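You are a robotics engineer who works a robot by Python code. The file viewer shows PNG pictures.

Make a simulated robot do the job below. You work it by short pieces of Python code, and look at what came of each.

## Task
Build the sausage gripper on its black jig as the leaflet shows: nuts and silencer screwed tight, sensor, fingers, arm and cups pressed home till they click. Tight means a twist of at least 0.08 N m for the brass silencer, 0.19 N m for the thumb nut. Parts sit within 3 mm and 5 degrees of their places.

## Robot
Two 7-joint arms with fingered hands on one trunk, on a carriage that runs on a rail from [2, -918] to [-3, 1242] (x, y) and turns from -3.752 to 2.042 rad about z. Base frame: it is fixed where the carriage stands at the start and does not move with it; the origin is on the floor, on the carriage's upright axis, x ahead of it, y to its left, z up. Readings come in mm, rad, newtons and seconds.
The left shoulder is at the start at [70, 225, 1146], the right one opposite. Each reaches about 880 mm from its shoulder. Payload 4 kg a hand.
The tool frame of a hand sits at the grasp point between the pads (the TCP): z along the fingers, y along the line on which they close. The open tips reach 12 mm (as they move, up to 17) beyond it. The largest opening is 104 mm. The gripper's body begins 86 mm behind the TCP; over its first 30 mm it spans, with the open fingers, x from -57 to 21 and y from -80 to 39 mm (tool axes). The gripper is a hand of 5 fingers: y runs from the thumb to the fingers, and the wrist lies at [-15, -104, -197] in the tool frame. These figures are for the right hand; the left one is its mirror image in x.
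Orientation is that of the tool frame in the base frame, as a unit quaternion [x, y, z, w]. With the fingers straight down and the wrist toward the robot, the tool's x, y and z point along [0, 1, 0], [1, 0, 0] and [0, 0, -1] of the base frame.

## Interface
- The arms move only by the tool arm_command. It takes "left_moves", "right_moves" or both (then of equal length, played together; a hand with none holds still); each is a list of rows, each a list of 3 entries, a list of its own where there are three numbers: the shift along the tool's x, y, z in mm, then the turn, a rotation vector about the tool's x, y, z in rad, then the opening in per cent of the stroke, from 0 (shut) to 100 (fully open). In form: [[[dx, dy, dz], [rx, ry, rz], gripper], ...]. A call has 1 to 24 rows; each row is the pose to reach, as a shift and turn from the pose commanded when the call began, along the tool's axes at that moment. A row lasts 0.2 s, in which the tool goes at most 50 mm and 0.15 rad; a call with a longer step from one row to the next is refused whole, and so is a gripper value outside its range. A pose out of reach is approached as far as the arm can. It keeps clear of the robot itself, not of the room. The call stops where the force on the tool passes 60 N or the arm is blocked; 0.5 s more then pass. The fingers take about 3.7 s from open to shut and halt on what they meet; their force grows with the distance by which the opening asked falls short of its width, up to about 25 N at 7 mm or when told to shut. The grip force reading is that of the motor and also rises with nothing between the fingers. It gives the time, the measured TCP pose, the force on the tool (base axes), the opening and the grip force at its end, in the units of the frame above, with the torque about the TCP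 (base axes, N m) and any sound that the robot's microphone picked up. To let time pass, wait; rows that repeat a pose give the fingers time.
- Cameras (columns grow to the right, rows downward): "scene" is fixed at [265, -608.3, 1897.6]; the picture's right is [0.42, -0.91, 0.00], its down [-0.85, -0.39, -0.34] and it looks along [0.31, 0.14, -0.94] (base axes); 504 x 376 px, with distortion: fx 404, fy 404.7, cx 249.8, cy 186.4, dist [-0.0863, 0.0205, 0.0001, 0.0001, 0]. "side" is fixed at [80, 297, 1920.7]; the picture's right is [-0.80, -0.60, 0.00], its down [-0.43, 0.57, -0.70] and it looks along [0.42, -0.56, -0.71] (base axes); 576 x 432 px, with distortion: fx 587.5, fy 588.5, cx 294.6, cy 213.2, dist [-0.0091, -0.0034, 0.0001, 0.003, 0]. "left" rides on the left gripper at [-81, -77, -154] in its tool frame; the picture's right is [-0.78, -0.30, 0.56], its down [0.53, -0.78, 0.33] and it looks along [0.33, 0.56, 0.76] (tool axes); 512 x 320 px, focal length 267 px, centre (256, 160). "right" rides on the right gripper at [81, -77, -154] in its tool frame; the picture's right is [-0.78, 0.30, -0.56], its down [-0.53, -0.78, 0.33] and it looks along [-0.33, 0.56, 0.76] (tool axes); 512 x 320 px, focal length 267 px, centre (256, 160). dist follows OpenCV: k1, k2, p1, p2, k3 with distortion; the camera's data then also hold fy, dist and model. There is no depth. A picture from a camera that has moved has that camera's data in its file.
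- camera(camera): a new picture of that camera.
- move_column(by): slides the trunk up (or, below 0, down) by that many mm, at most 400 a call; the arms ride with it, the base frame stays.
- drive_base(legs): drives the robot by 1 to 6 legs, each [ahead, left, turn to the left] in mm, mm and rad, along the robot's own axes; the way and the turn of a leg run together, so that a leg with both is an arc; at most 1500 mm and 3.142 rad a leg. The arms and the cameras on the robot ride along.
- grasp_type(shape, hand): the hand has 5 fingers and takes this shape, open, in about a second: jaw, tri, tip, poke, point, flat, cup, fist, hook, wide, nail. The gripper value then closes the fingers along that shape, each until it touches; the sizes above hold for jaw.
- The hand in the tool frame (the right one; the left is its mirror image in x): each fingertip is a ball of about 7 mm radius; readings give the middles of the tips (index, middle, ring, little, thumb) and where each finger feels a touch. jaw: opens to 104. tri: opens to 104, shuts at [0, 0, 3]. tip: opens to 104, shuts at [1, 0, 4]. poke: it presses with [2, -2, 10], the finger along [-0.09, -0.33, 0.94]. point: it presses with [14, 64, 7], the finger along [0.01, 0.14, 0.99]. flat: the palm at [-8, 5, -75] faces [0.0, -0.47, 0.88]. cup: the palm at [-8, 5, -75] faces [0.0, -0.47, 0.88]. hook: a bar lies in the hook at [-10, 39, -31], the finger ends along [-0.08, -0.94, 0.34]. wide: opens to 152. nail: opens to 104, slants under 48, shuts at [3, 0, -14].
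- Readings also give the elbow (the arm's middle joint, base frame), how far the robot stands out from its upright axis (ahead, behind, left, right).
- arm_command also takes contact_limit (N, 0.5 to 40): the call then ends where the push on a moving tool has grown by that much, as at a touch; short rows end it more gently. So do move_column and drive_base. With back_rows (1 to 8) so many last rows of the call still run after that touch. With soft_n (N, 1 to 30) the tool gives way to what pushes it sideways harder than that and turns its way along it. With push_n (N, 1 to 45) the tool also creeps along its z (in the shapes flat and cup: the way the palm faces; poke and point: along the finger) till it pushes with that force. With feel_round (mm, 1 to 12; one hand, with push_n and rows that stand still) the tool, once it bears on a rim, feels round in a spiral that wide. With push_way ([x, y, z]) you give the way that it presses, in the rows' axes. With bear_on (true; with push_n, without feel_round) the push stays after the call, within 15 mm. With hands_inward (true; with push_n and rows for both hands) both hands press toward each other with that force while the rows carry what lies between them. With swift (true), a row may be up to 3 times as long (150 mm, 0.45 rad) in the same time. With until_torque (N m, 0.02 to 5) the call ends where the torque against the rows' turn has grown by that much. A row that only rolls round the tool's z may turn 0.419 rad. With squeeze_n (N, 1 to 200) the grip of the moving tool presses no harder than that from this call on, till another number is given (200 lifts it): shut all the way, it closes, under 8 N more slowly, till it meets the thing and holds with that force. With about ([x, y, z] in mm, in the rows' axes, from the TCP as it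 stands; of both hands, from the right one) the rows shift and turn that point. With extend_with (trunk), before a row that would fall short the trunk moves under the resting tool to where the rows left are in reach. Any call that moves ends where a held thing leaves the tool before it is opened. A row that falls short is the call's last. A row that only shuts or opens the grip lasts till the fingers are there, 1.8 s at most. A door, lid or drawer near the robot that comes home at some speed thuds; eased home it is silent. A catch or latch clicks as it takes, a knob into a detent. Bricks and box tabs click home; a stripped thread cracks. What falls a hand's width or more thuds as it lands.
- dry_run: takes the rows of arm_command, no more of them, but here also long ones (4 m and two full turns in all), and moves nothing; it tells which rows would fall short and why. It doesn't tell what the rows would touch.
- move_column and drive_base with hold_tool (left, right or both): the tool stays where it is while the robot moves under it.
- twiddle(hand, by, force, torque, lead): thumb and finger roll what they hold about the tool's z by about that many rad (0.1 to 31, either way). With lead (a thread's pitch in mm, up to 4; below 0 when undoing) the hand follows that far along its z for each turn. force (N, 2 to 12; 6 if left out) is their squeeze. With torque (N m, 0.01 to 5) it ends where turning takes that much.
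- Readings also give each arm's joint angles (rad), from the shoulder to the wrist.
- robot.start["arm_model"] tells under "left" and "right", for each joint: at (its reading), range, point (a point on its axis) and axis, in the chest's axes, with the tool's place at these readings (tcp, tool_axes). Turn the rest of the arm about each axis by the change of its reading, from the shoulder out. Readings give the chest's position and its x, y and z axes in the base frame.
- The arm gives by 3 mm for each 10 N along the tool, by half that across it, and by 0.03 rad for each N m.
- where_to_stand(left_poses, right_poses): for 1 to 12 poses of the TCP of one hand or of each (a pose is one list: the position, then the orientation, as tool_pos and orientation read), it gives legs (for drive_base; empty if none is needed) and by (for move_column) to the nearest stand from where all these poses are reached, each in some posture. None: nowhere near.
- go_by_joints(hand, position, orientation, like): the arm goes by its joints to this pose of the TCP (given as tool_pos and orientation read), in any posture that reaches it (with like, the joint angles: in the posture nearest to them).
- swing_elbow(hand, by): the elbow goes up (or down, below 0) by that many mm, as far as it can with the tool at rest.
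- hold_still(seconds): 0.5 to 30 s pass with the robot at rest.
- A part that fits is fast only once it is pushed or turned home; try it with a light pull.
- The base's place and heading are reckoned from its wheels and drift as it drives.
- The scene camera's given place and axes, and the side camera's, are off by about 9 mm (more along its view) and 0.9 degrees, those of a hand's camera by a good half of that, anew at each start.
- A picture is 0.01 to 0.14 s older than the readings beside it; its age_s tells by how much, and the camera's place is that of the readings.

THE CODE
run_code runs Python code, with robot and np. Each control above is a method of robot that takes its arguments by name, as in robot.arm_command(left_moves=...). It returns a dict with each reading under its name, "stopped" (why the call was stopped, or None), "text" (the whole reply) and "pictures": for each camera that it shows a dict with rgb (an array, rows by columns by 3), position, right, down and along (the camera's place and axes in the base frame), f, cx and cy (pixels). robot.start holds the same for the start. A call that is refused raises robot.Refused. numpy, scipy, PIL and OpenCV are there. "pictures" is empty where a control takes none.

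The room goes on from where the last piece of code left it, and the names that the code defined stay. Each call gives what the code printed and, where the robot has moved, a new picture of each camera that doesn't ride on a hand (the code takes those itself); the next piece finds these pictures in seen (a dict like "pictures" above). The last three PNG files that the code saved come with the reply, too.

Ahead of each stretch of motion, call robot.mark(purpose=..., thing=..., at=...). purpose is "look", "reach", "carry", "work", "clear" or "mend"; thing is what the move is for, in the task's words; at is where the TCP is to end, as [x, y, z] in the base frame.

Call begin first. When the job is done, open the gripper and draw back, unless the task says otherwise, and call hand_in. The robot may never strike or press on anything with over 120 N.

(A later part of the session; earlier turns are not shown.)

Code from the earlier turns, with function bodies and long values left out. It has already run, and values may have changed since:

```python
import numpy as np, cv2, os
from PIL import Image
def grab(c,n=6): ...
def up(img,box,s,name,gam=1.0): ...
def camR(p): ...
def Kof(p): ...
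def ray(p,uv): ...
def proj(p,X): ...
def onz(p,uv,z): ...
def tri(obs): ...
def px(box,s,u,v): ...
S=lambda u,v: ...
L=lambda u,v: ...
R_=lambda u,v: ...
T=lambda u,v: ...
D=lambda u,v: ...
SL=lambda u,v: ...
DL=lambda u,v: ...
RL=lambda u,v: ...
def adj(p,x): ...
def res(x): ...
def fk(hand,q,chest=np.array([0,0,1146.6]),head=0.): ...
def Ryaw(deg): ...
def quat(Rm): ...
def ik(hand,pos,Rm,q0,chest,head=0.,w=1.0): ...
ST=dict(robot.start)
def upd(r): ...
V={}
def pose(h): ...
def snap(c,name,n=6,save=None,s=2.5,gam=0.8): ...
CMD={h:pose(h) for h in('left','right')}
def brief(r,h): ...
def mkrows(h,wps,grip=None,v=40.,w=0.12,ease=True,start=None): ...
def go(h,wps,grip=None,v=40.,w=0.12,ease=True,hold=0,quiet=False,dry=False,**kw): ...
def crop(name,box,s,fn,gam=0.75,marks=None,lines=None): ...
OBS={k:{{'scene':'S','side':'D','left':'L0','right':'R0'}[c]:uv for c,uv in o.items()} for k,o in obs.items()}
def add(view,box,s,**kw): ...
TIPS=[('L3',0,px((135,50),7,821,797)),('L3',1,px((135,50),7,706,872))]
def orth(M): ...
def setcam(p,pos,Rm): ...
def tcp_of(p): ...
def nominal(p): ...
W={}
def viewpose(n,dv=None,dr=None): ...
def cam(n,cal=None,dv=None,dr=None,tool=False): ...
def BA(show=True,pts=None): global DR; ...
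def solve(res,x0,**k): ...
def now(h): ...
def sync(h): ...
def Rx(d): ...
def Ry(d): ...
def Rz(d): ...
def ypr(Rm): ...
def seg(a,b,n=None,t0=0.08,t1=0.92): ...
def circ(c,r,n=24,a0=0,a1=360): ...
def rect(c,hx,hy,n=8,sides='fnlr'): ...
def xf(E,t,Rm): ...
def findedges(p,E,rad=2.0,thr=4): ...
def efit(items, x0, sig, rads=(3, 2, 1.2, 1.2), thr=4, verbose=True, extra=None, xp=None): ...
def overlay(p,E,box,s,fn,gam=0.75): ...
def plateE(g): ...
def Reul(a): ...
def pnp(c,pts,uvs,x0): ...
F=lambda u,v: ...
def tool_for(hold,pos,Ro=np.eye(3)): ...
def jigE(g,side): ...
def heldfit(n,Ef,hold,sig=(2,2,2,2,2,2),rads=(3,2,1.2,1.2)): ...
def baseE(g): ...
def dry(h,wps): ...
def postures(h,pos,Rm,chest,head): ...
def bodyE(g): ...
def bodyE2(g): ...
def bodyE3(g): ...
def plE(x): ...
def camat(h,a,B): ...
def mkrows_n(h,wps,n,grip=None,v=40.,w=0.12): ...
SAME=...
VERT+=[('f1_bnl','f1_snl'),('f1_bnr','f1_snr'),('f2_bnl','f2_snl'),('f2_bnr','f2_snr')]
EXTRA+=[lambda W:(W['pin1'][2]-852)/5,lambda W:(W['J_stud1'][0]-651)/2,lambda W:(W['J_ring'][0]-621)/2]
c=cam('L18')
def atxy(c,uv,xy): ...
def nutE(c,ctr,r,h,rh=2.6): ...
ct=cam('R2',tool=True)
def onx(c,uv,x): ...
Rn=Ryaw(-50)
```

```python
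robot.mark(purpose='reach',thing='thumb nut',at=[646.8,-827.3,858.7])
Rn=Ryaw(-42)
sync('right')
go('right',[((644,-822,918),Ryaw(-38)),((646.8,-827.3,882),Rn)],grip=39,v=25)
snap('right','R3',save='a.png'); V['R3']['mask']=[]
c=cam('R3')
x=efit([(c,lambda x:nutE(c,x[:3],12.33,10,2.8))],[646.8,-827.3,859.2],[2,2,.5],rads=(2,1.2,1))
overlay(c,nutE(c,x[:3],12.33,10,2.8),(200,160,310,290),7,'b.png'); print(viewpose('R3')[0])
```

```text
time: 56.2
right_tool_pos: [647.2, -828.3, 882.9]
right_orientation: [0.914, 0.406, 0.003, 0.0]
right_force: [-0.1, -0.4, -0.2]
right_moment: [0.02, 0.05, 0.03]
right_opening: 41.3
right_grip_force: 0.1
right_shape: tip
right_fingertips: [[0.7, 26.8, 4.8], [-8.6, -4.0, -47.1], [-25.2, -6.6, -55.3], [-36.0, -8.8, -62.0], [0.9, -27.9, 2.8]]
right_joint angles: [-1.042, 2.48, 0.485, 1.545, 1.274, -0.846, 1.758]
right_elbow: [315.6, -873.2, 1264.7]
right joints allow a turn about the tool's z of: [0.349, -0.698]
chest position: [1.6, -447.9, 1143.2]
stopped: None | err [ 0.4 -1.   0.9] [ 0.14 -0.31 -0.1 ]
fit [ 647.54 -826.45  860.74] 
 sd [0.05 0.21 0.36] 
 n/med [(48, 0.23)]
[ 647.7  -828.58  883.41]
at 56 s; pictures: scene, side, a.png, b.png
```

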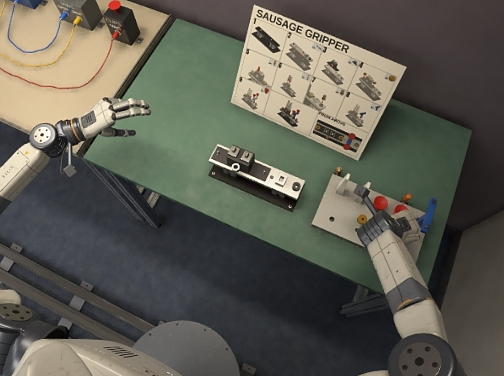

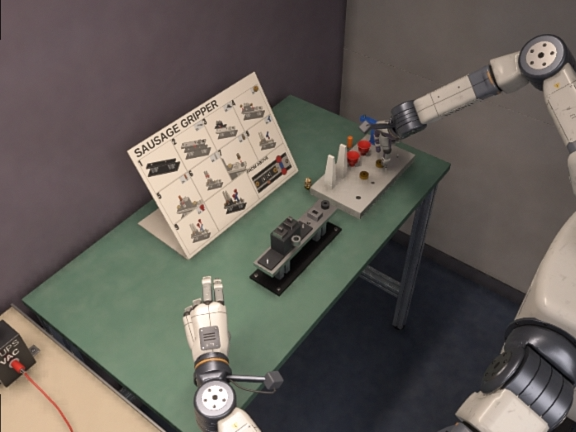

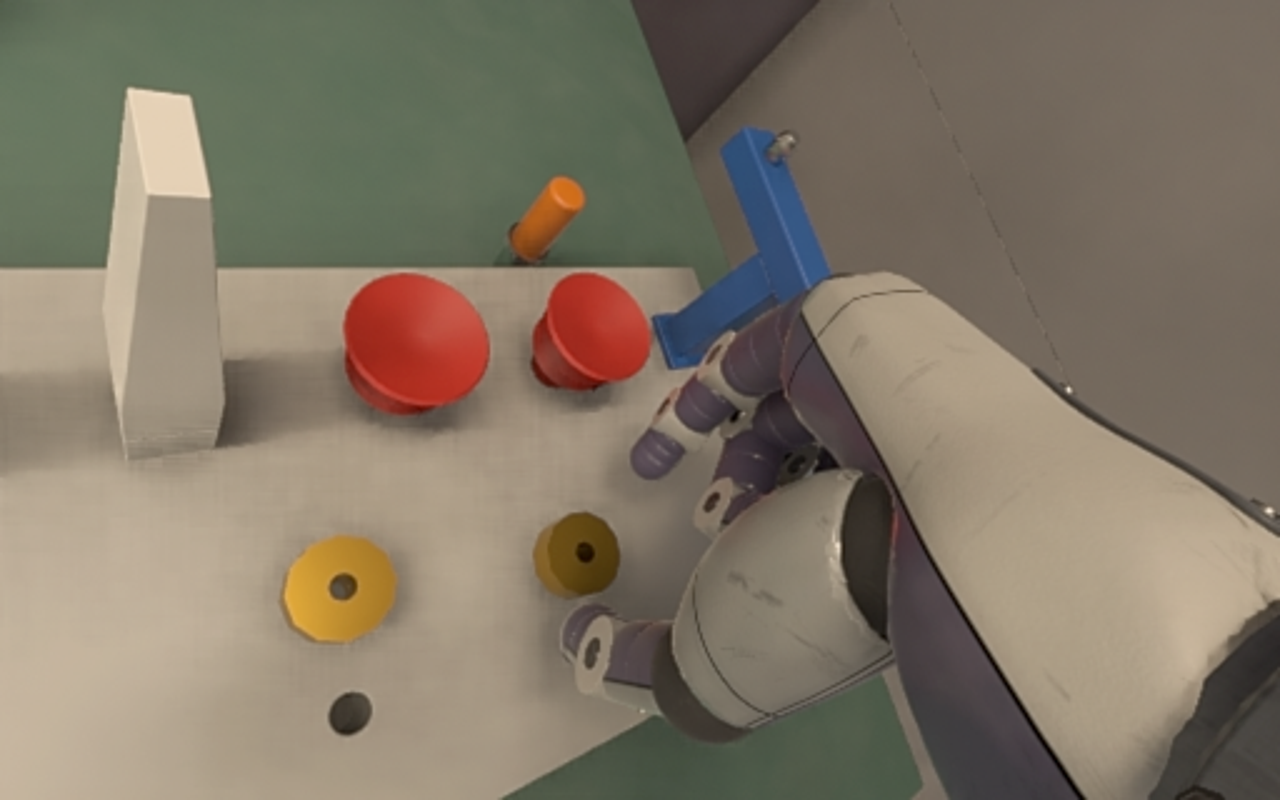

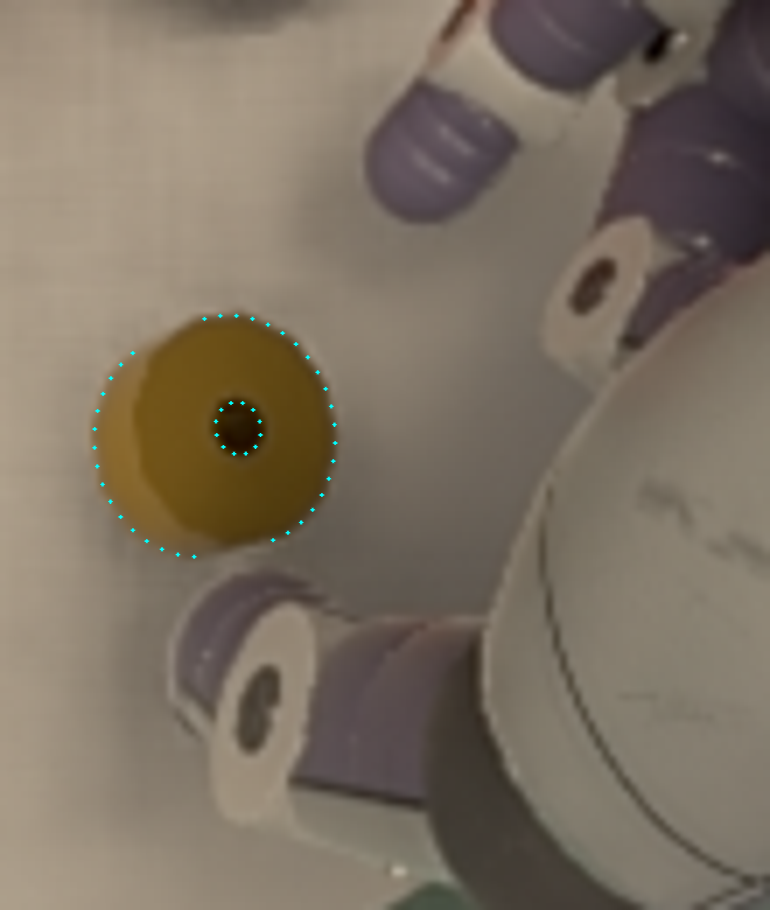

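```python
add('R3',(0,0),2.5,nut1=(343,586),tray_hole2=(350.5,713.5),cup1=(417,340),cup2=(599,327),sensor=(567,194),f2_tfl=(128,88),f2_tfr=(190,96),f2_tnr=(211,197),f2_tnl=(148,194),f2_bnl=(125,459),f2_bnr=(215,448),arm_pf=(790,139))
add('R3',(200,160),7,nut2=(239,428))
TIPS.append(('R3',0,px((200,160),7,420,168)))
for k in('f1_bnr','f2_bnr'): del OBS[k]['R1']
EXTRA[0]=lambda W:(W['jig_f_nl'][2]-819.3)/0.8
BA(pts=['nut1','nut2','tray_nl','cup1','cup2','sensor','J_nl','J_fr','jig_f_nl','pl_c_fr','arm_pf','arm_pn'])
print(viewpose('R3')[0])
```

```text
cost 116.18853984437177 363 drift [-0.51 -0.24 -0.05]
  res D arm_pf [ 0.24 -0.61]
  res L0 jig_t_nl [-0.04 -0.66]
  res L2 body_t3 [0.41 0.7 ]
  res R0 jig_b_nl [ 0.19 -0.79]
  res R1 f2_bnl [-0.71  0.74]
  res R2 f2_bnr [-0.62 -0.02]
  tip L3 0 [-0.75 -1.34]
  tip L3 1 [ 0.15 -1.49]
  tip R2 0 [0.26 0.07]
  tip R3 0 [-0.98  0.18]
scene [ 5.24  4.68  7.73  0.63 -0.17 -0.3 ]
side [-3.97 -0.37 -0.26 -0.27 -0.22  0.06]
left [ 0.23 -5.33 -2.52 -0.08 -0.12 -0.18]
right [ 3.41 -1.78  1.36  0.29 -0.15 -0.03]
L18 [-0.49 -0.28 -0.1   0.03  0.02 -0.  ]
L2 [0.08 0.33 0.03 0.05 0.03 0.01]
L3 [ 0.43  0.03  0.07 -0.04 -0.05  0.1 ]
L8 [-0.18 -0.21  0.01 -0.05 -0.02 -0.05]
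R0 [-0.2  -0.18  0.02 -0.05  0.02 -0.01]
R1 [ 0.14  0.26  0.23 -0.   -0.    0.03]
R2 [0.33 0.16 0.43 0.16 0.01 0.03]
R3 [-0.34 -0.26 -0.65 -0.08 -0.02 -0.04]
nut1 [ 656.93 -759.44  859.63] [0.55 0.49 0.85]
nut2 [ 647.18 -826.93  859.65] [0.58 0.58 0.85]
tray_nl [ 592.05 -641.64  844.79] [0.54 0.5  0.75]
cup1 [ 711.84 -785.16  879.42] [0.62 0.55 0.9 ]
cup2 [ 712.16 -843.3   879.42] [0.66 0.64 0.9 ]
sensor [ 762.48 -849.49  876.67] [0.82 0.72 1.06]
J_nl [ 622.42 -320.82  891.31] [0.6  0.72 0.61]
J_fr [ 678.05 -580.4   891.33] [0.64 0.53 0.62]
jig_f_nl [ 605.97 -322.31  819.83] [0.37 0.41 0.53]
pl_c_fr [ 622.87 -305.75  830.46] [0.47 0.41 0.75]
arm_pf [ 753.63 -904.79  927.76] [0.8  0.79 0.92]
arm_pn [ 680.59 -904.88  927.75] [0.87 0.72 0.93]
[ 647.35 -828.84  882.76]
at 56 s; pictures: none, as the robot has not moved
```

```python
CMD['right']=viewpose('R3')
tp=np.array([647.2,-826.9,858.6])-Rn@[0.6,0,0]
go('right',[(tp,Rn)],v=6,contact_limit=4,quiet=True)
p,Rm=sync('right'); print(p,ST['right_force'],ST['right_joint angles'])
snap('right','R4'); c=cam('R4')
x=efit([(c,lambda x:nutE(c,x[:3],12.33,10,2.8))],[647.2,-827,859.6],[2,2,.3],rads=(2,1.2,1)); print(Rm.T@(x-p))
overlay(c,nutE(c,x[:3],12.33,10,2.8),(200,160,310,290),6,'b.png');
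```

```text
stopped: None | err [0.9  0.05 1.1 ] [-0.2   0.16 -0.1 ]
[ 647.94 -826.8   859.22] [0.8, -0.3, 0.1] [-1.096, 2.498, 0.485, 1.527, 1.243, -0.829, 1.799]
fit [ 648.31 -827.38  860.08] 
 sd [0.05 0.17 0.24] 
 n/med [(48, 0.19)]
[-0.19  0.66 -0.86]
at 58 s; pictures: scene, side, b.png
```

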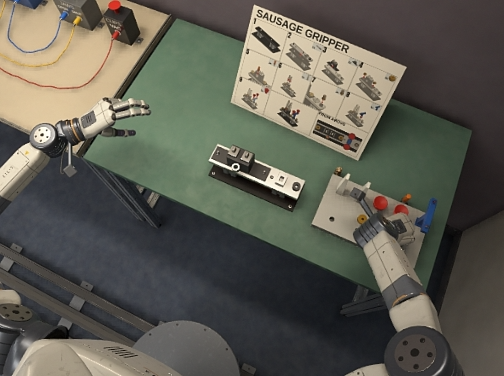

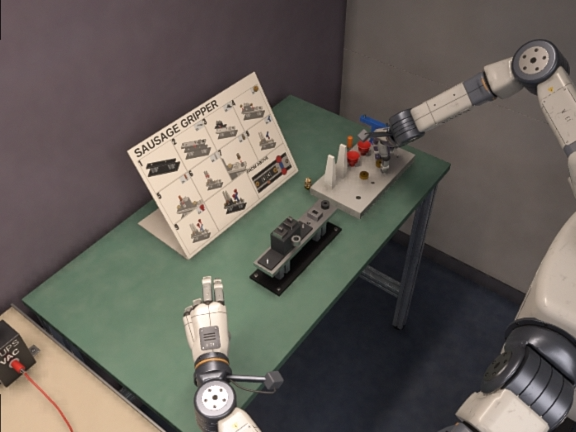

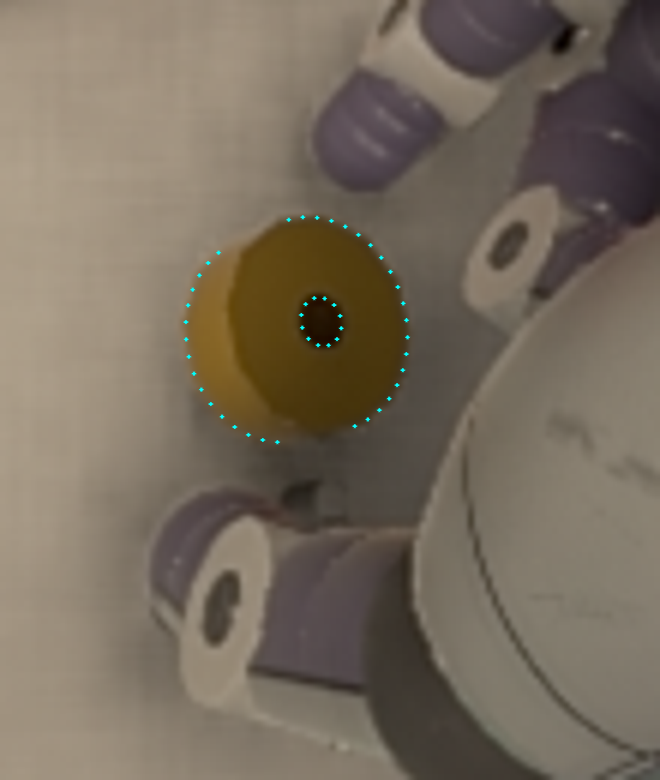

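```python
p,Rm=sync('right')
go('right',[(p,Rm)],grip=0,hold=2,squeeze_n=12)
snap('right','R5')
robot.mark(purpose='carry',thing='thumb nut',at=[650.5,-473.5,924])
go('right',[(p+[0,0,20],Rm),(p+[-8,0,50],Rm)],v=12)
snap('right','R6')
def side_by_side(ims,fn): Image.fromarray(np.hstack(ims)).save(fn)
side_by_side([crop(n,(200,160,310,290),5,None) for n in('R5','R6')],'a.png')
```

```text
time: 60.1
right_tool_pos: [647.7, -827.3, 859.6]
right_orientation: [0.914, 0.406, -0.002, 0.001]
right_force: [-0.6, 0.4, -0.2]
right_mean force: [0.1, 0.1, -0.04]
right_moment: [-0.01, 0.02, 0.02]
right_opening: 21.9
right_grip_force: 12.3
right_shape: tip
right_fingertips: [[0.2, 16.5, 3.4], [-9.2, -3.2, -57.3], [-24.7, -6.3, -63.7], [-36.3, -6.7, -69.0], [0.3, -16.9, 1.8]]
right_touch: [[0.0, 10.9, 2.6], -, -, -, [-1.0, -13.0, 1.4]]
right_joint angles: [-1.096, 2.498, 0.485, 1.527, 1.241, -0.829, 1.799]
right_elbow: [328.7, -867.6, 1254.6]
right joints allow a turn about the tool's z of: [0.349, -0.698]
chest position: [1.8, -448.0, 1143.2]
stopped: None | err [-0.24 -0.5   0.38] [-0.01  0.02  0.  ]
time: 61.5
right_tool_pos: [638.4, -826.0, 910.0]
right_orientation: [0.914, 0.406, -0.001, 0.001]
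right_force: [-0.4, 0.5, -0.6]
right_moment: [0.04, 0.03, 0.02]
right_opening: 21.8
right_grip_force: 12.2
right_shape: tip
right_fingertips: [[0.2, 16.5, 3.4], [-9.1, -3.1, -58.4], [-25.0, -3.6, -66.6], [-36.7, -6.2, -70.3], [0.3, -16.9, 1.8]]
right_touch: [[0.5, 11.8, 3.1], -, -, -, [-0.1, -12.2, 1.2]]
right_joint angles: [-1.004, 2.423, 0.553, 1.593, 1.269, -0.939, 1.709]
right_elbow: [307.4, -886.7, 1270.8]
right joints allow a turn about the tool's z of: [0.524, -0.873]
chest position: [1.8, -448.0, 1143.7]
stopped: None | err [-1.54  0.8   0.78] [ 0.04 -0.09  0.  ]
at 62 s; pictures: scene, side, a.png
```

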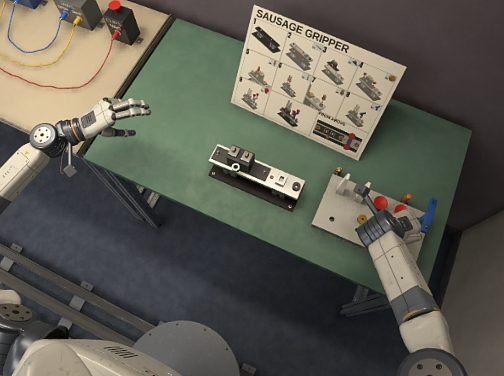

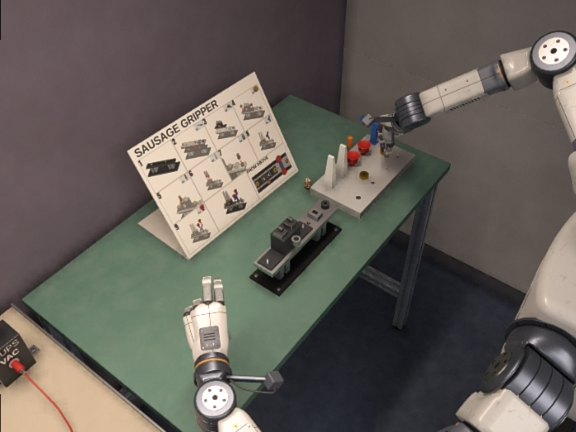

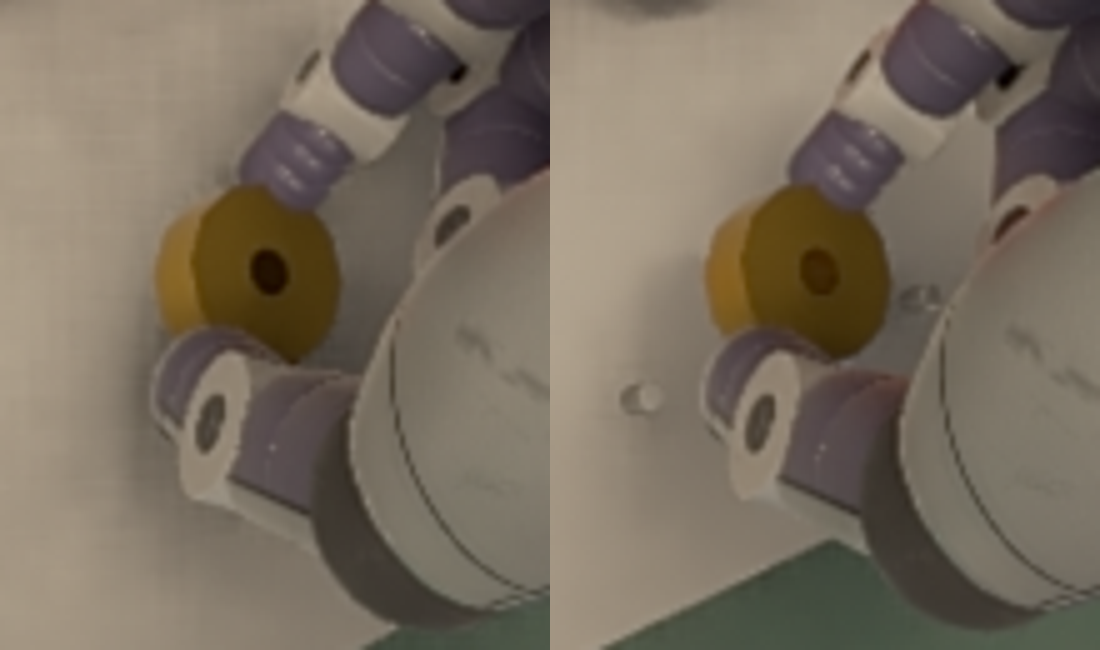

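```python
ch=np.array([1.5,-447.5,1144.]); qc=np.array(ST['right_joint angles'])
sync('right'); dry('right',[((590,-780,1000),Ryaw(-15)),((600,-600,1010),Ryaw(10)),((650,-473,980),Ryaw(20))])
def sim(A,yA,Bp,yB):
    qa,ea=ik('right',np.array(A,float),Ryaw(yA),qc,ch)
    qb,eb=ik('right',np.array(Bp,float),Ryaw(yB),np.array([1.0,0.9,-0.9,1.7,1.0,-1.2,0.5]),ch)
    T_=np.array([fk('right',qa+(qb-qa)*s,ch)[0] for s in np.linspace(0,1,21)])
    tl=max(np.degrees(np.arccos(-fk('right',qa+(qb-qa)*s,ch)[1][2,2].clip(-1,1))) for s in np.linspace(0,1,21))
    A=np.array(A,float);Bp=np.array(Bp,float); d=(Bp-A); t=np.clip((T_-A)@d/(d@d),0,1); dev=np.linalg.norm(T_-A-t[:,None]*d,axis=1)
    print(A,Bp,'e',round(ea,1),round(eb,1),'dev',dev.max().round(),'min',T_.min(0).round(),'max',T_.max(0).round(),'tilt',round(tl),qa,qb)
for A,Bp in [((600,-820,1000),(600,-600,1030)),((560,-820,1000),(560,-650,1030)),((520,-830,1000),(540,-600,1030)),((480,-830,1000),(520,-600,1030)),((450,-830,1000),(560,-560,1030)),((500,-850,1000),(600,-520,1030))]:
    sim(A,-15,Bp,10)
```

```text
right hand would fall short: row 3 (row 3: joint 1, 2 at its end (1 is at the shoulder); short by 76.0 mm and 0.087 rad; another posture of the arm reaches the last pose; with extend_with the robot looks for a place from which the rows are in reach)
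right fingertips at the last pose, as now bent (base frame): [[664.0, -467.0, 976.0], [649.0, -482.0, 1037.0], [654.0, -498.0, 1045.0], [656.0, -510.0, 1049.0], [633.0, -479.0, 977.0]]
[ 600. -820. 1000.] [ 600. -600. 1030.] e 0.0 0.0 dev 192.0 min [ 504. -987.  921.] max [ 600. -600. 1030.] tilt 17 [-0.73  2.18  0.59  1.78  1.38 -0.87  1.08] [ 1.29  0.66 -0.94  1.82  0.97 -1.61  0.75]
[ 560. -820. 1000.] [ 560. -650. 1030.] e 0.0 0.0 dev 129.0 min [ 496. -932.  956.] max [ 560. -650. 1030.] tilt 13 [-0.61  2.09  0.52  1.93  1.32 -0.93  1.13] [ 1.24  0.85 -0.88  1.98  1.05 -1.6   0.74]
[ 520. -830. 1000.] [ 540. -600. 1030.] e 0.0 0.0 dev 75.0 min [ 484. -893.  950.] max [ 540. -600. 1030.] tilt 15 [-0.52  1.92  0.51  2.05  1.25 -1.05  1.09] [ 1.26  0.74 -0.92  2.04  1.01 -1.68  0.87]
[ 480. -830. 1000.] [ 520. -600. 1030.] e 0.0 0.0 dev 47.0 min [ 462. -864.  958.] max [ 520. -600. 1030.] tilt 15 [-0.59  1.71  0.71  2.18  1.18 -1.24  1.04] [ 1.25  0.77 -0.91  2.11  1.02 -1.71  0.92]
[ 450. -830. 1000.] [ 560. -560. 1030.] e 0.0 0.0 dev 69.0 min [ 446. -864.  942.] max [ 560. -560. 1030.] tilt 19 [-0.67  1.59  0.86  2.27  1.16 -1.35  1.01] [ 1.29  0.61 -0.96  1.95  0.95 -1.7   0.9 ]
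[ 500. -850. 1000.] [ 600. -520. 1030.] e 0.0 0.0 dev 95.0 min [ 484. -908.  913.] max [ 600. -520. 1030.] tilt 21 [-0.58  1.74  0.67  2.09  1.21 -1.18  0.98] [ 1.34  0.47 -1.01  1.76  0.89 -1.66  0.86]
at 62 s; pictures: scene, side
```

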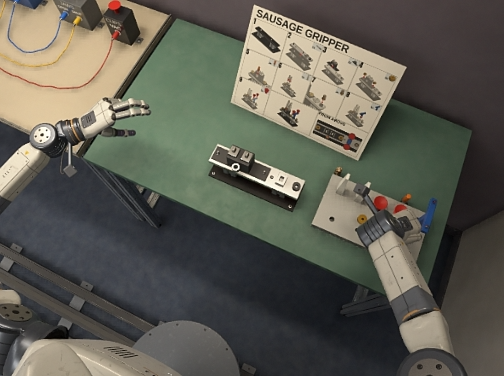

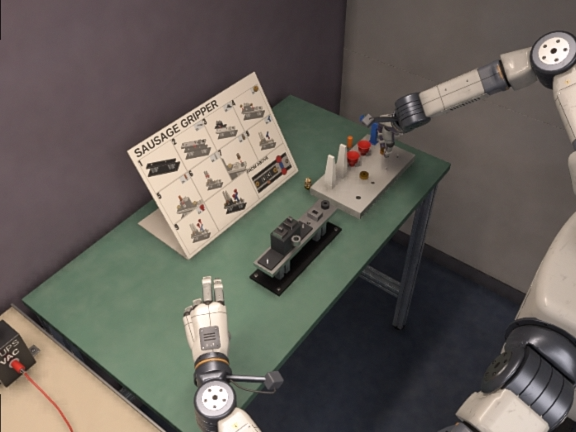

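```python
sync('right')
go('right',[((610,-824,960),Ryaw(-32)),((550,-815,1005),Ryaw(-15))],v=35,quiet=True)
qa=np.array(ST['right_joint angles']); print(qa,ST['right_tool_pos'])
Bp=np.array([570,-620,985.])
for q0 in([1.0,0.9,-0.9,1.7,1.0,-1.2,0.5],[1.3,0.8,-1.3,1.8,1.0,-1.2,1.0]):
    qb,eb=ik('right',Bp,Ryaw(12),np.array(q0),ch)
    T_=np.array([np.r_[fk('right',qa+(qb-qa)*s,ch)[0],fk('right',qa+(qb-qa)*s,ch)[2][3]] for s in np.linspace(0,1,9)]); print(qb); print(T_.round())
```

```text
stopped: None | err [-0.4 -2.  -4. ] [-0.32  0.04  0.14]
[-0.55  2.08  0.46  1.97  1.31 -0.93  1.15] [549.6, -817.0, 1001.0]
[ 1.16  0.78 -0.93  1.96  0.95 -1.53  0.75]
[[  547.  -821.  1002.   177.  -965.  1284.]
 [  524.  -888.  1005.   129.  -990.  1253.]
 [  503.  -921.   988.    99. -1006.  1206.]
 [  494.  -921.   961.    91. -1012.  1153.]
 [  501.  -891.   937.   106. -1009.  1101.]
 [  520.  -837.   924.   141.  -995.  1059.]
 [  542.  -768.   929.   192.  -972.  1035.]
 [  561.  -693.   951.   251.  -940.  1033.]
 [  570.  -620.   985.   308.  -901.  1055.]]
[ 1.43  0.88 -1.28  1.96  1.07 -1.35  0.86]
[[  547.  -821.  1002.   177.  -965.  1284.]
 [  523.  -889.  1006.   127.  -989.  1257.]
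 [  502.  -920.   988.    95. -1005.  1214.]
 [  496.  -915.   961.    88. -1012.  1164.]
 [  506.  -879.   938.   105. -1010.  1116.]
 [  526.  -819.   928.   143. -1000.  1082.]
 [  547.  -749.   935.   196.  -981.  1069.]
 [  562.  -679.   956.   252.  -954.  1081.]
 [  570.  -620.   985.   303.  -921.  1117.]]
at 63 s; pictures: scene, side
```

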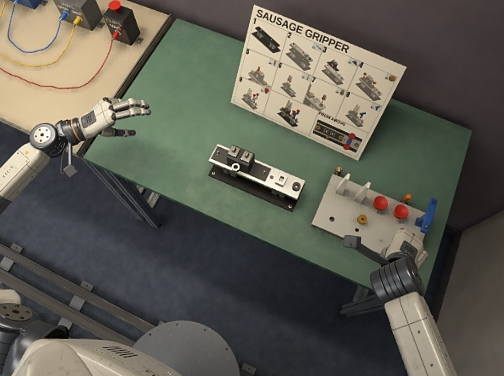

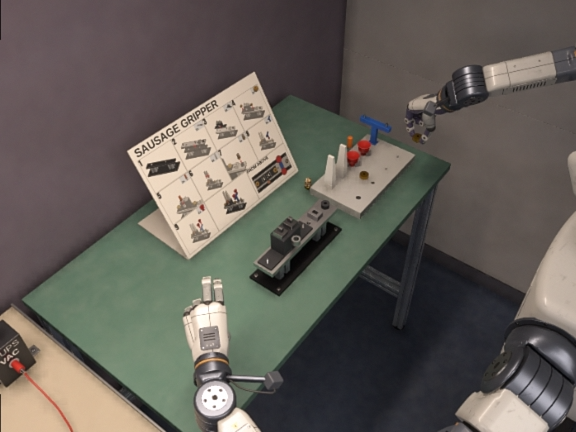

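```python
Bp=np.array([570,-665,975.])
qb,eb=ik('right',Bp,Ryaw(10),np.array([1.3,0.8,-1.3,1.8,1.0,-1.2,1.0]),ch)
print(np.array([fk('right',qa+(qb-qa)*s,ch)[0] for s in np.linspace(0,1,21)]).min(0))
r=upd(robot.go_by_joints(hand='right',position=Bp.tolist(),orientation=quat(Ryaw(10)),like=qb.tolist())); brief(r,'right')
sync('right')
if abs(ST['right_joint angles'][0]-qb[0])<0.6:
    go('right',[((612,-550,975),Ryaw(17)),((645,-482,965),Ryaw(22))],v=35)
snap('right','R7',save='a.png'); snap('left','L19'); crop('L19',(385,0,512,200),5,'b.png',0.7);
```

```text
[ 494.83 -925.26  931.55]
Traceback (most recent call last):
  File "code49", line 5, in <module>
    r=upd(robot.go_by_joints(hand='right',position=Bp.tolist(),orientation=quat(Ryaw(10)),like=qb.tolist())); brief(r,'right')
          ~~~~~~~~~~~~~~~~~~^^^^^^^^^^^^^^^^^^^^^^^^^^^^^^^^^^^^^^^^^^^^^^^^^^^^^^^^^^^^^^^^^^^^^^^^^^^^^^^
Refused: it found no way there; nothing moved
at 63 s; pictures: scene, side
```

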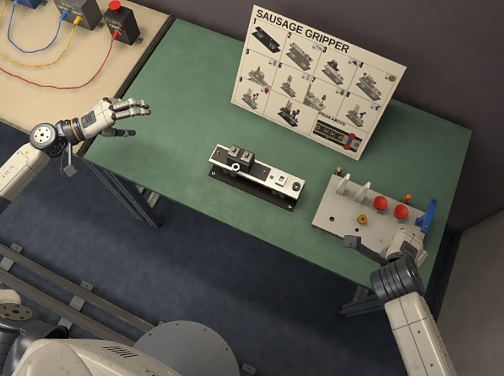

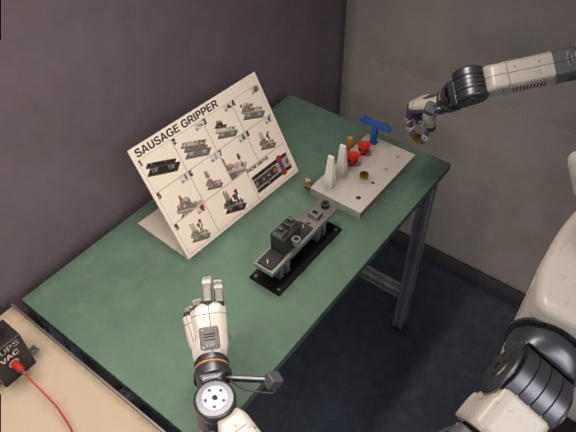

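```python
done=False
for Bp,yB in [((560,-700,965),5),((550,-720,975),0),((540,-740,980),0),((530,-760,985),-5),((520,-780,985),-10)]:
    for q0 in([1.1,0.9,-1.0,1.9,1.0,-1.3,0.9],[0.8,0.9,-0.6,2.0,1.0,-1.4,0.7]):
        Bp=np.array(Bp,float); qb,eb=ik('right',Bp,Ryaw(yB),np.array(q0),ch)
        T_=np.array([fk('right',qa+(qb-qa)*s,ch)[0] for s in np.linspace(0,1,21)]); print(Bp,qb,T_.min(0))
        try:
            r=upd(robot.go_by_joints(hand='right',position=Bp.tolist(),orientation=quat(Ryaw(yB)),like=qb.tolist())); brief(r,'right'); done=True; break
        except robot.Refused as e: print(e)
    if done: break
```

```text
[ 560. -700.  965.] [ 1.15  1.02 -1.    2.    1.   -1.39  0.79] [ 492.01 -925.84  932.91]
it found no way there; nothing moved
[ 560. -700.  965.] [ 0.91  0.9  -0.67  2.    0.9  -1.55  0.68] [ 491.71 -926.94  930.28]
it found no way there; nothing moved
[ 550. -720.  975.] [ 1.16  1.07 -0.98  2.04  1.   -1.44  0.86] [ 488.68 -924.86  943.87]
it found no way there; nothing moved
[ 550. -720.  975.] [ 0.91  0.94 -0.64  2.04  0.9  -1.6   0.74] [ 489.02 -925.14  941.97]
time: 66.7
right_tool_pos: [549.3, -719.6, 976.1]
right_orientation: [0.708, 0.706, 0.002, -0.002]
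right_force: [0.0, 0.2, -0.4]
right_moment: [0.0, 0.02, 0.0]
right_opening: 21.8
right_grip_force: 11.9
right_shape: tip
right_fingertips: [[0.2, 16.5, 3.4], [-9.1, -3.1, -58.4], [-25.0, -3.6, -66.6], [-36.7, -6.2, -70.3], [0.3, -16.9, 1.8]]
right_touch: [[0.4, 11.6, 3.2], -, -, -, [0.2, -11.9, 1.3]]
right_joint angles: [0.89, 0.941, -0.613, 2.04, 0.895, -1.606, 0.742]
right_elbow: [248.9, -941.7, 1026.6]
chest position: [1.7, -448.1, 1142.9]
at 67 s; pictures: scene, side
```

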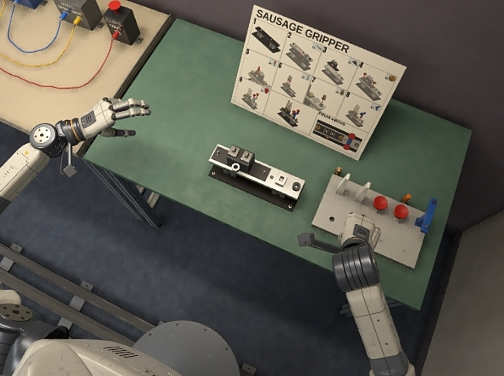

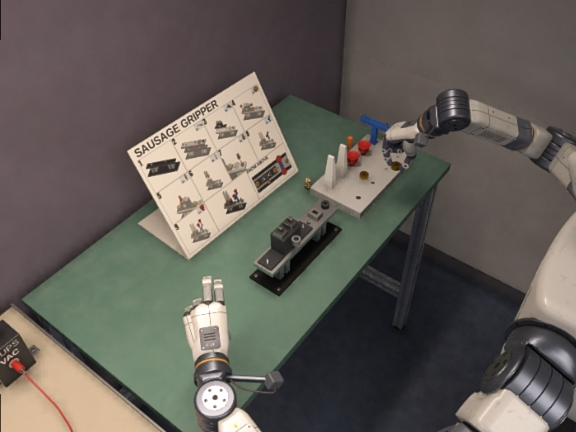

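```python
sync('right')
go('right',[((605,-570,978),Ryaw(14)),((646,-481,960),Ryaw(22))],v=38)
snap('right','R7',save='a.png',gam=0.7); snap('left','L19'); crop('L19',(385,0,512,200),5,'b.png',0.7);
```

```text
time: 68.7
right_tool_pos: [642.9, -484.2, 956.9]
right_orientation: [0.558, 0.83, -0.002, 0.003]
right_force: [-0.4, 1.0, -1.8]
right_moment: [0.04, 0.01, -0.02]
right_opening: 21.8
right_grip_force: 11.8
right_shape: tip
right_fingertips: [[0.2, 16.5, 3.4], [-9.1, -3.1, -58.4], [-25.0, -3.6, -66.6], [-36.7, -6.2, -70.3], [0.3, -16.9, 1.8]]
right_touch: [[0.4, 12.1, 2.4], -, -, -, [-0.2, -12.7, 1.6]]
right_joint angles: [1.143, 0.332, -0.906, 1.552, 0.759, -1.484, 0.517]
right_elbow: [375.5, -766.4, 1020.6]
right joints allow a turn about the tool's z of: [2.269, -1.745]
chest position: [1.8, -448.2, 1143.4]
stopped: None | err [-3.1 -3.2 -3.1] [-0.38 -0.16  0.17]
at 69 s; pictures: scene, side, a.png, b.png
```

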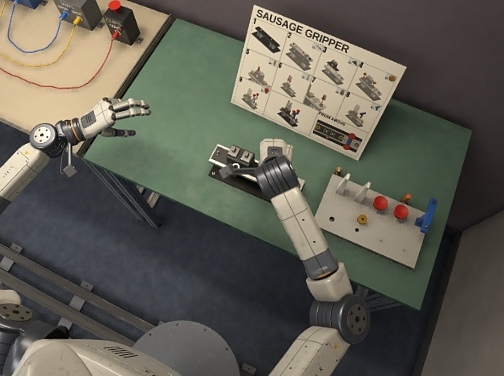

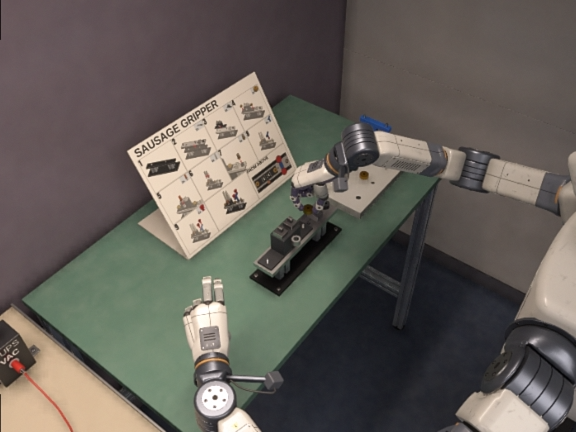

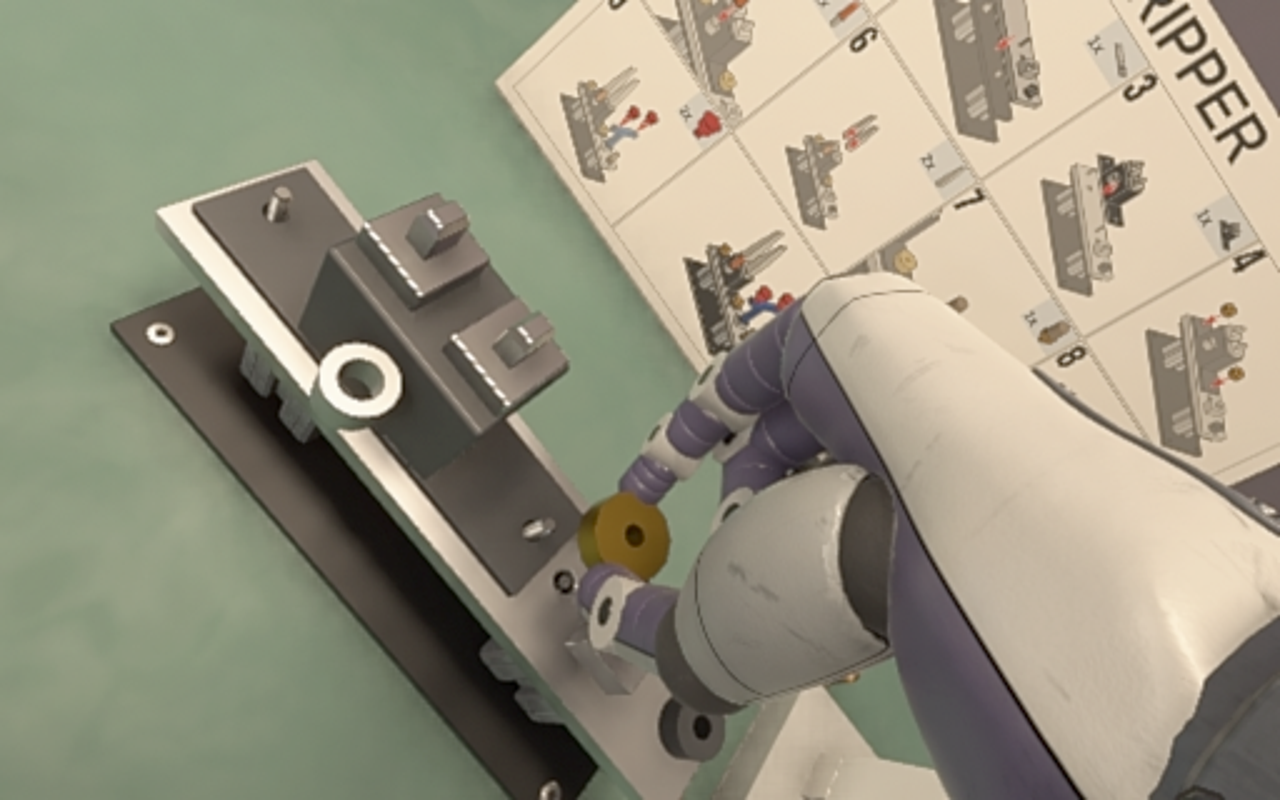

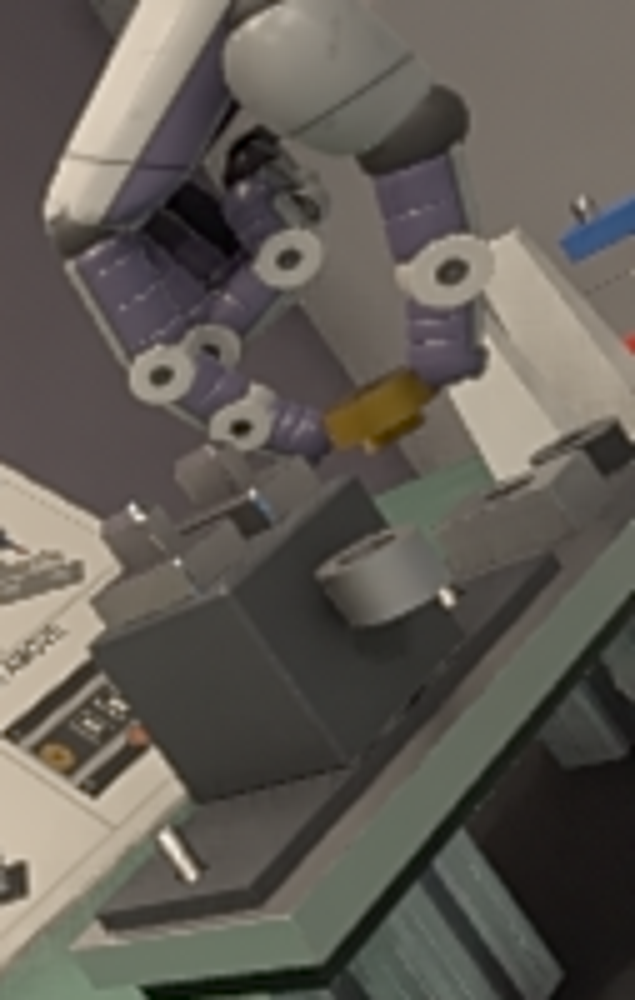

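```python
crop('R7',(35,55,245,190),7,'a.png',0.7)
crop('R7',(185,180,305,320),8,'b.png',0.7)
crop('R7',(300,20,512,190),6,'c.png',1.1);
```

```text
at 69 s; pictures: a.png, b.png, c.png
```

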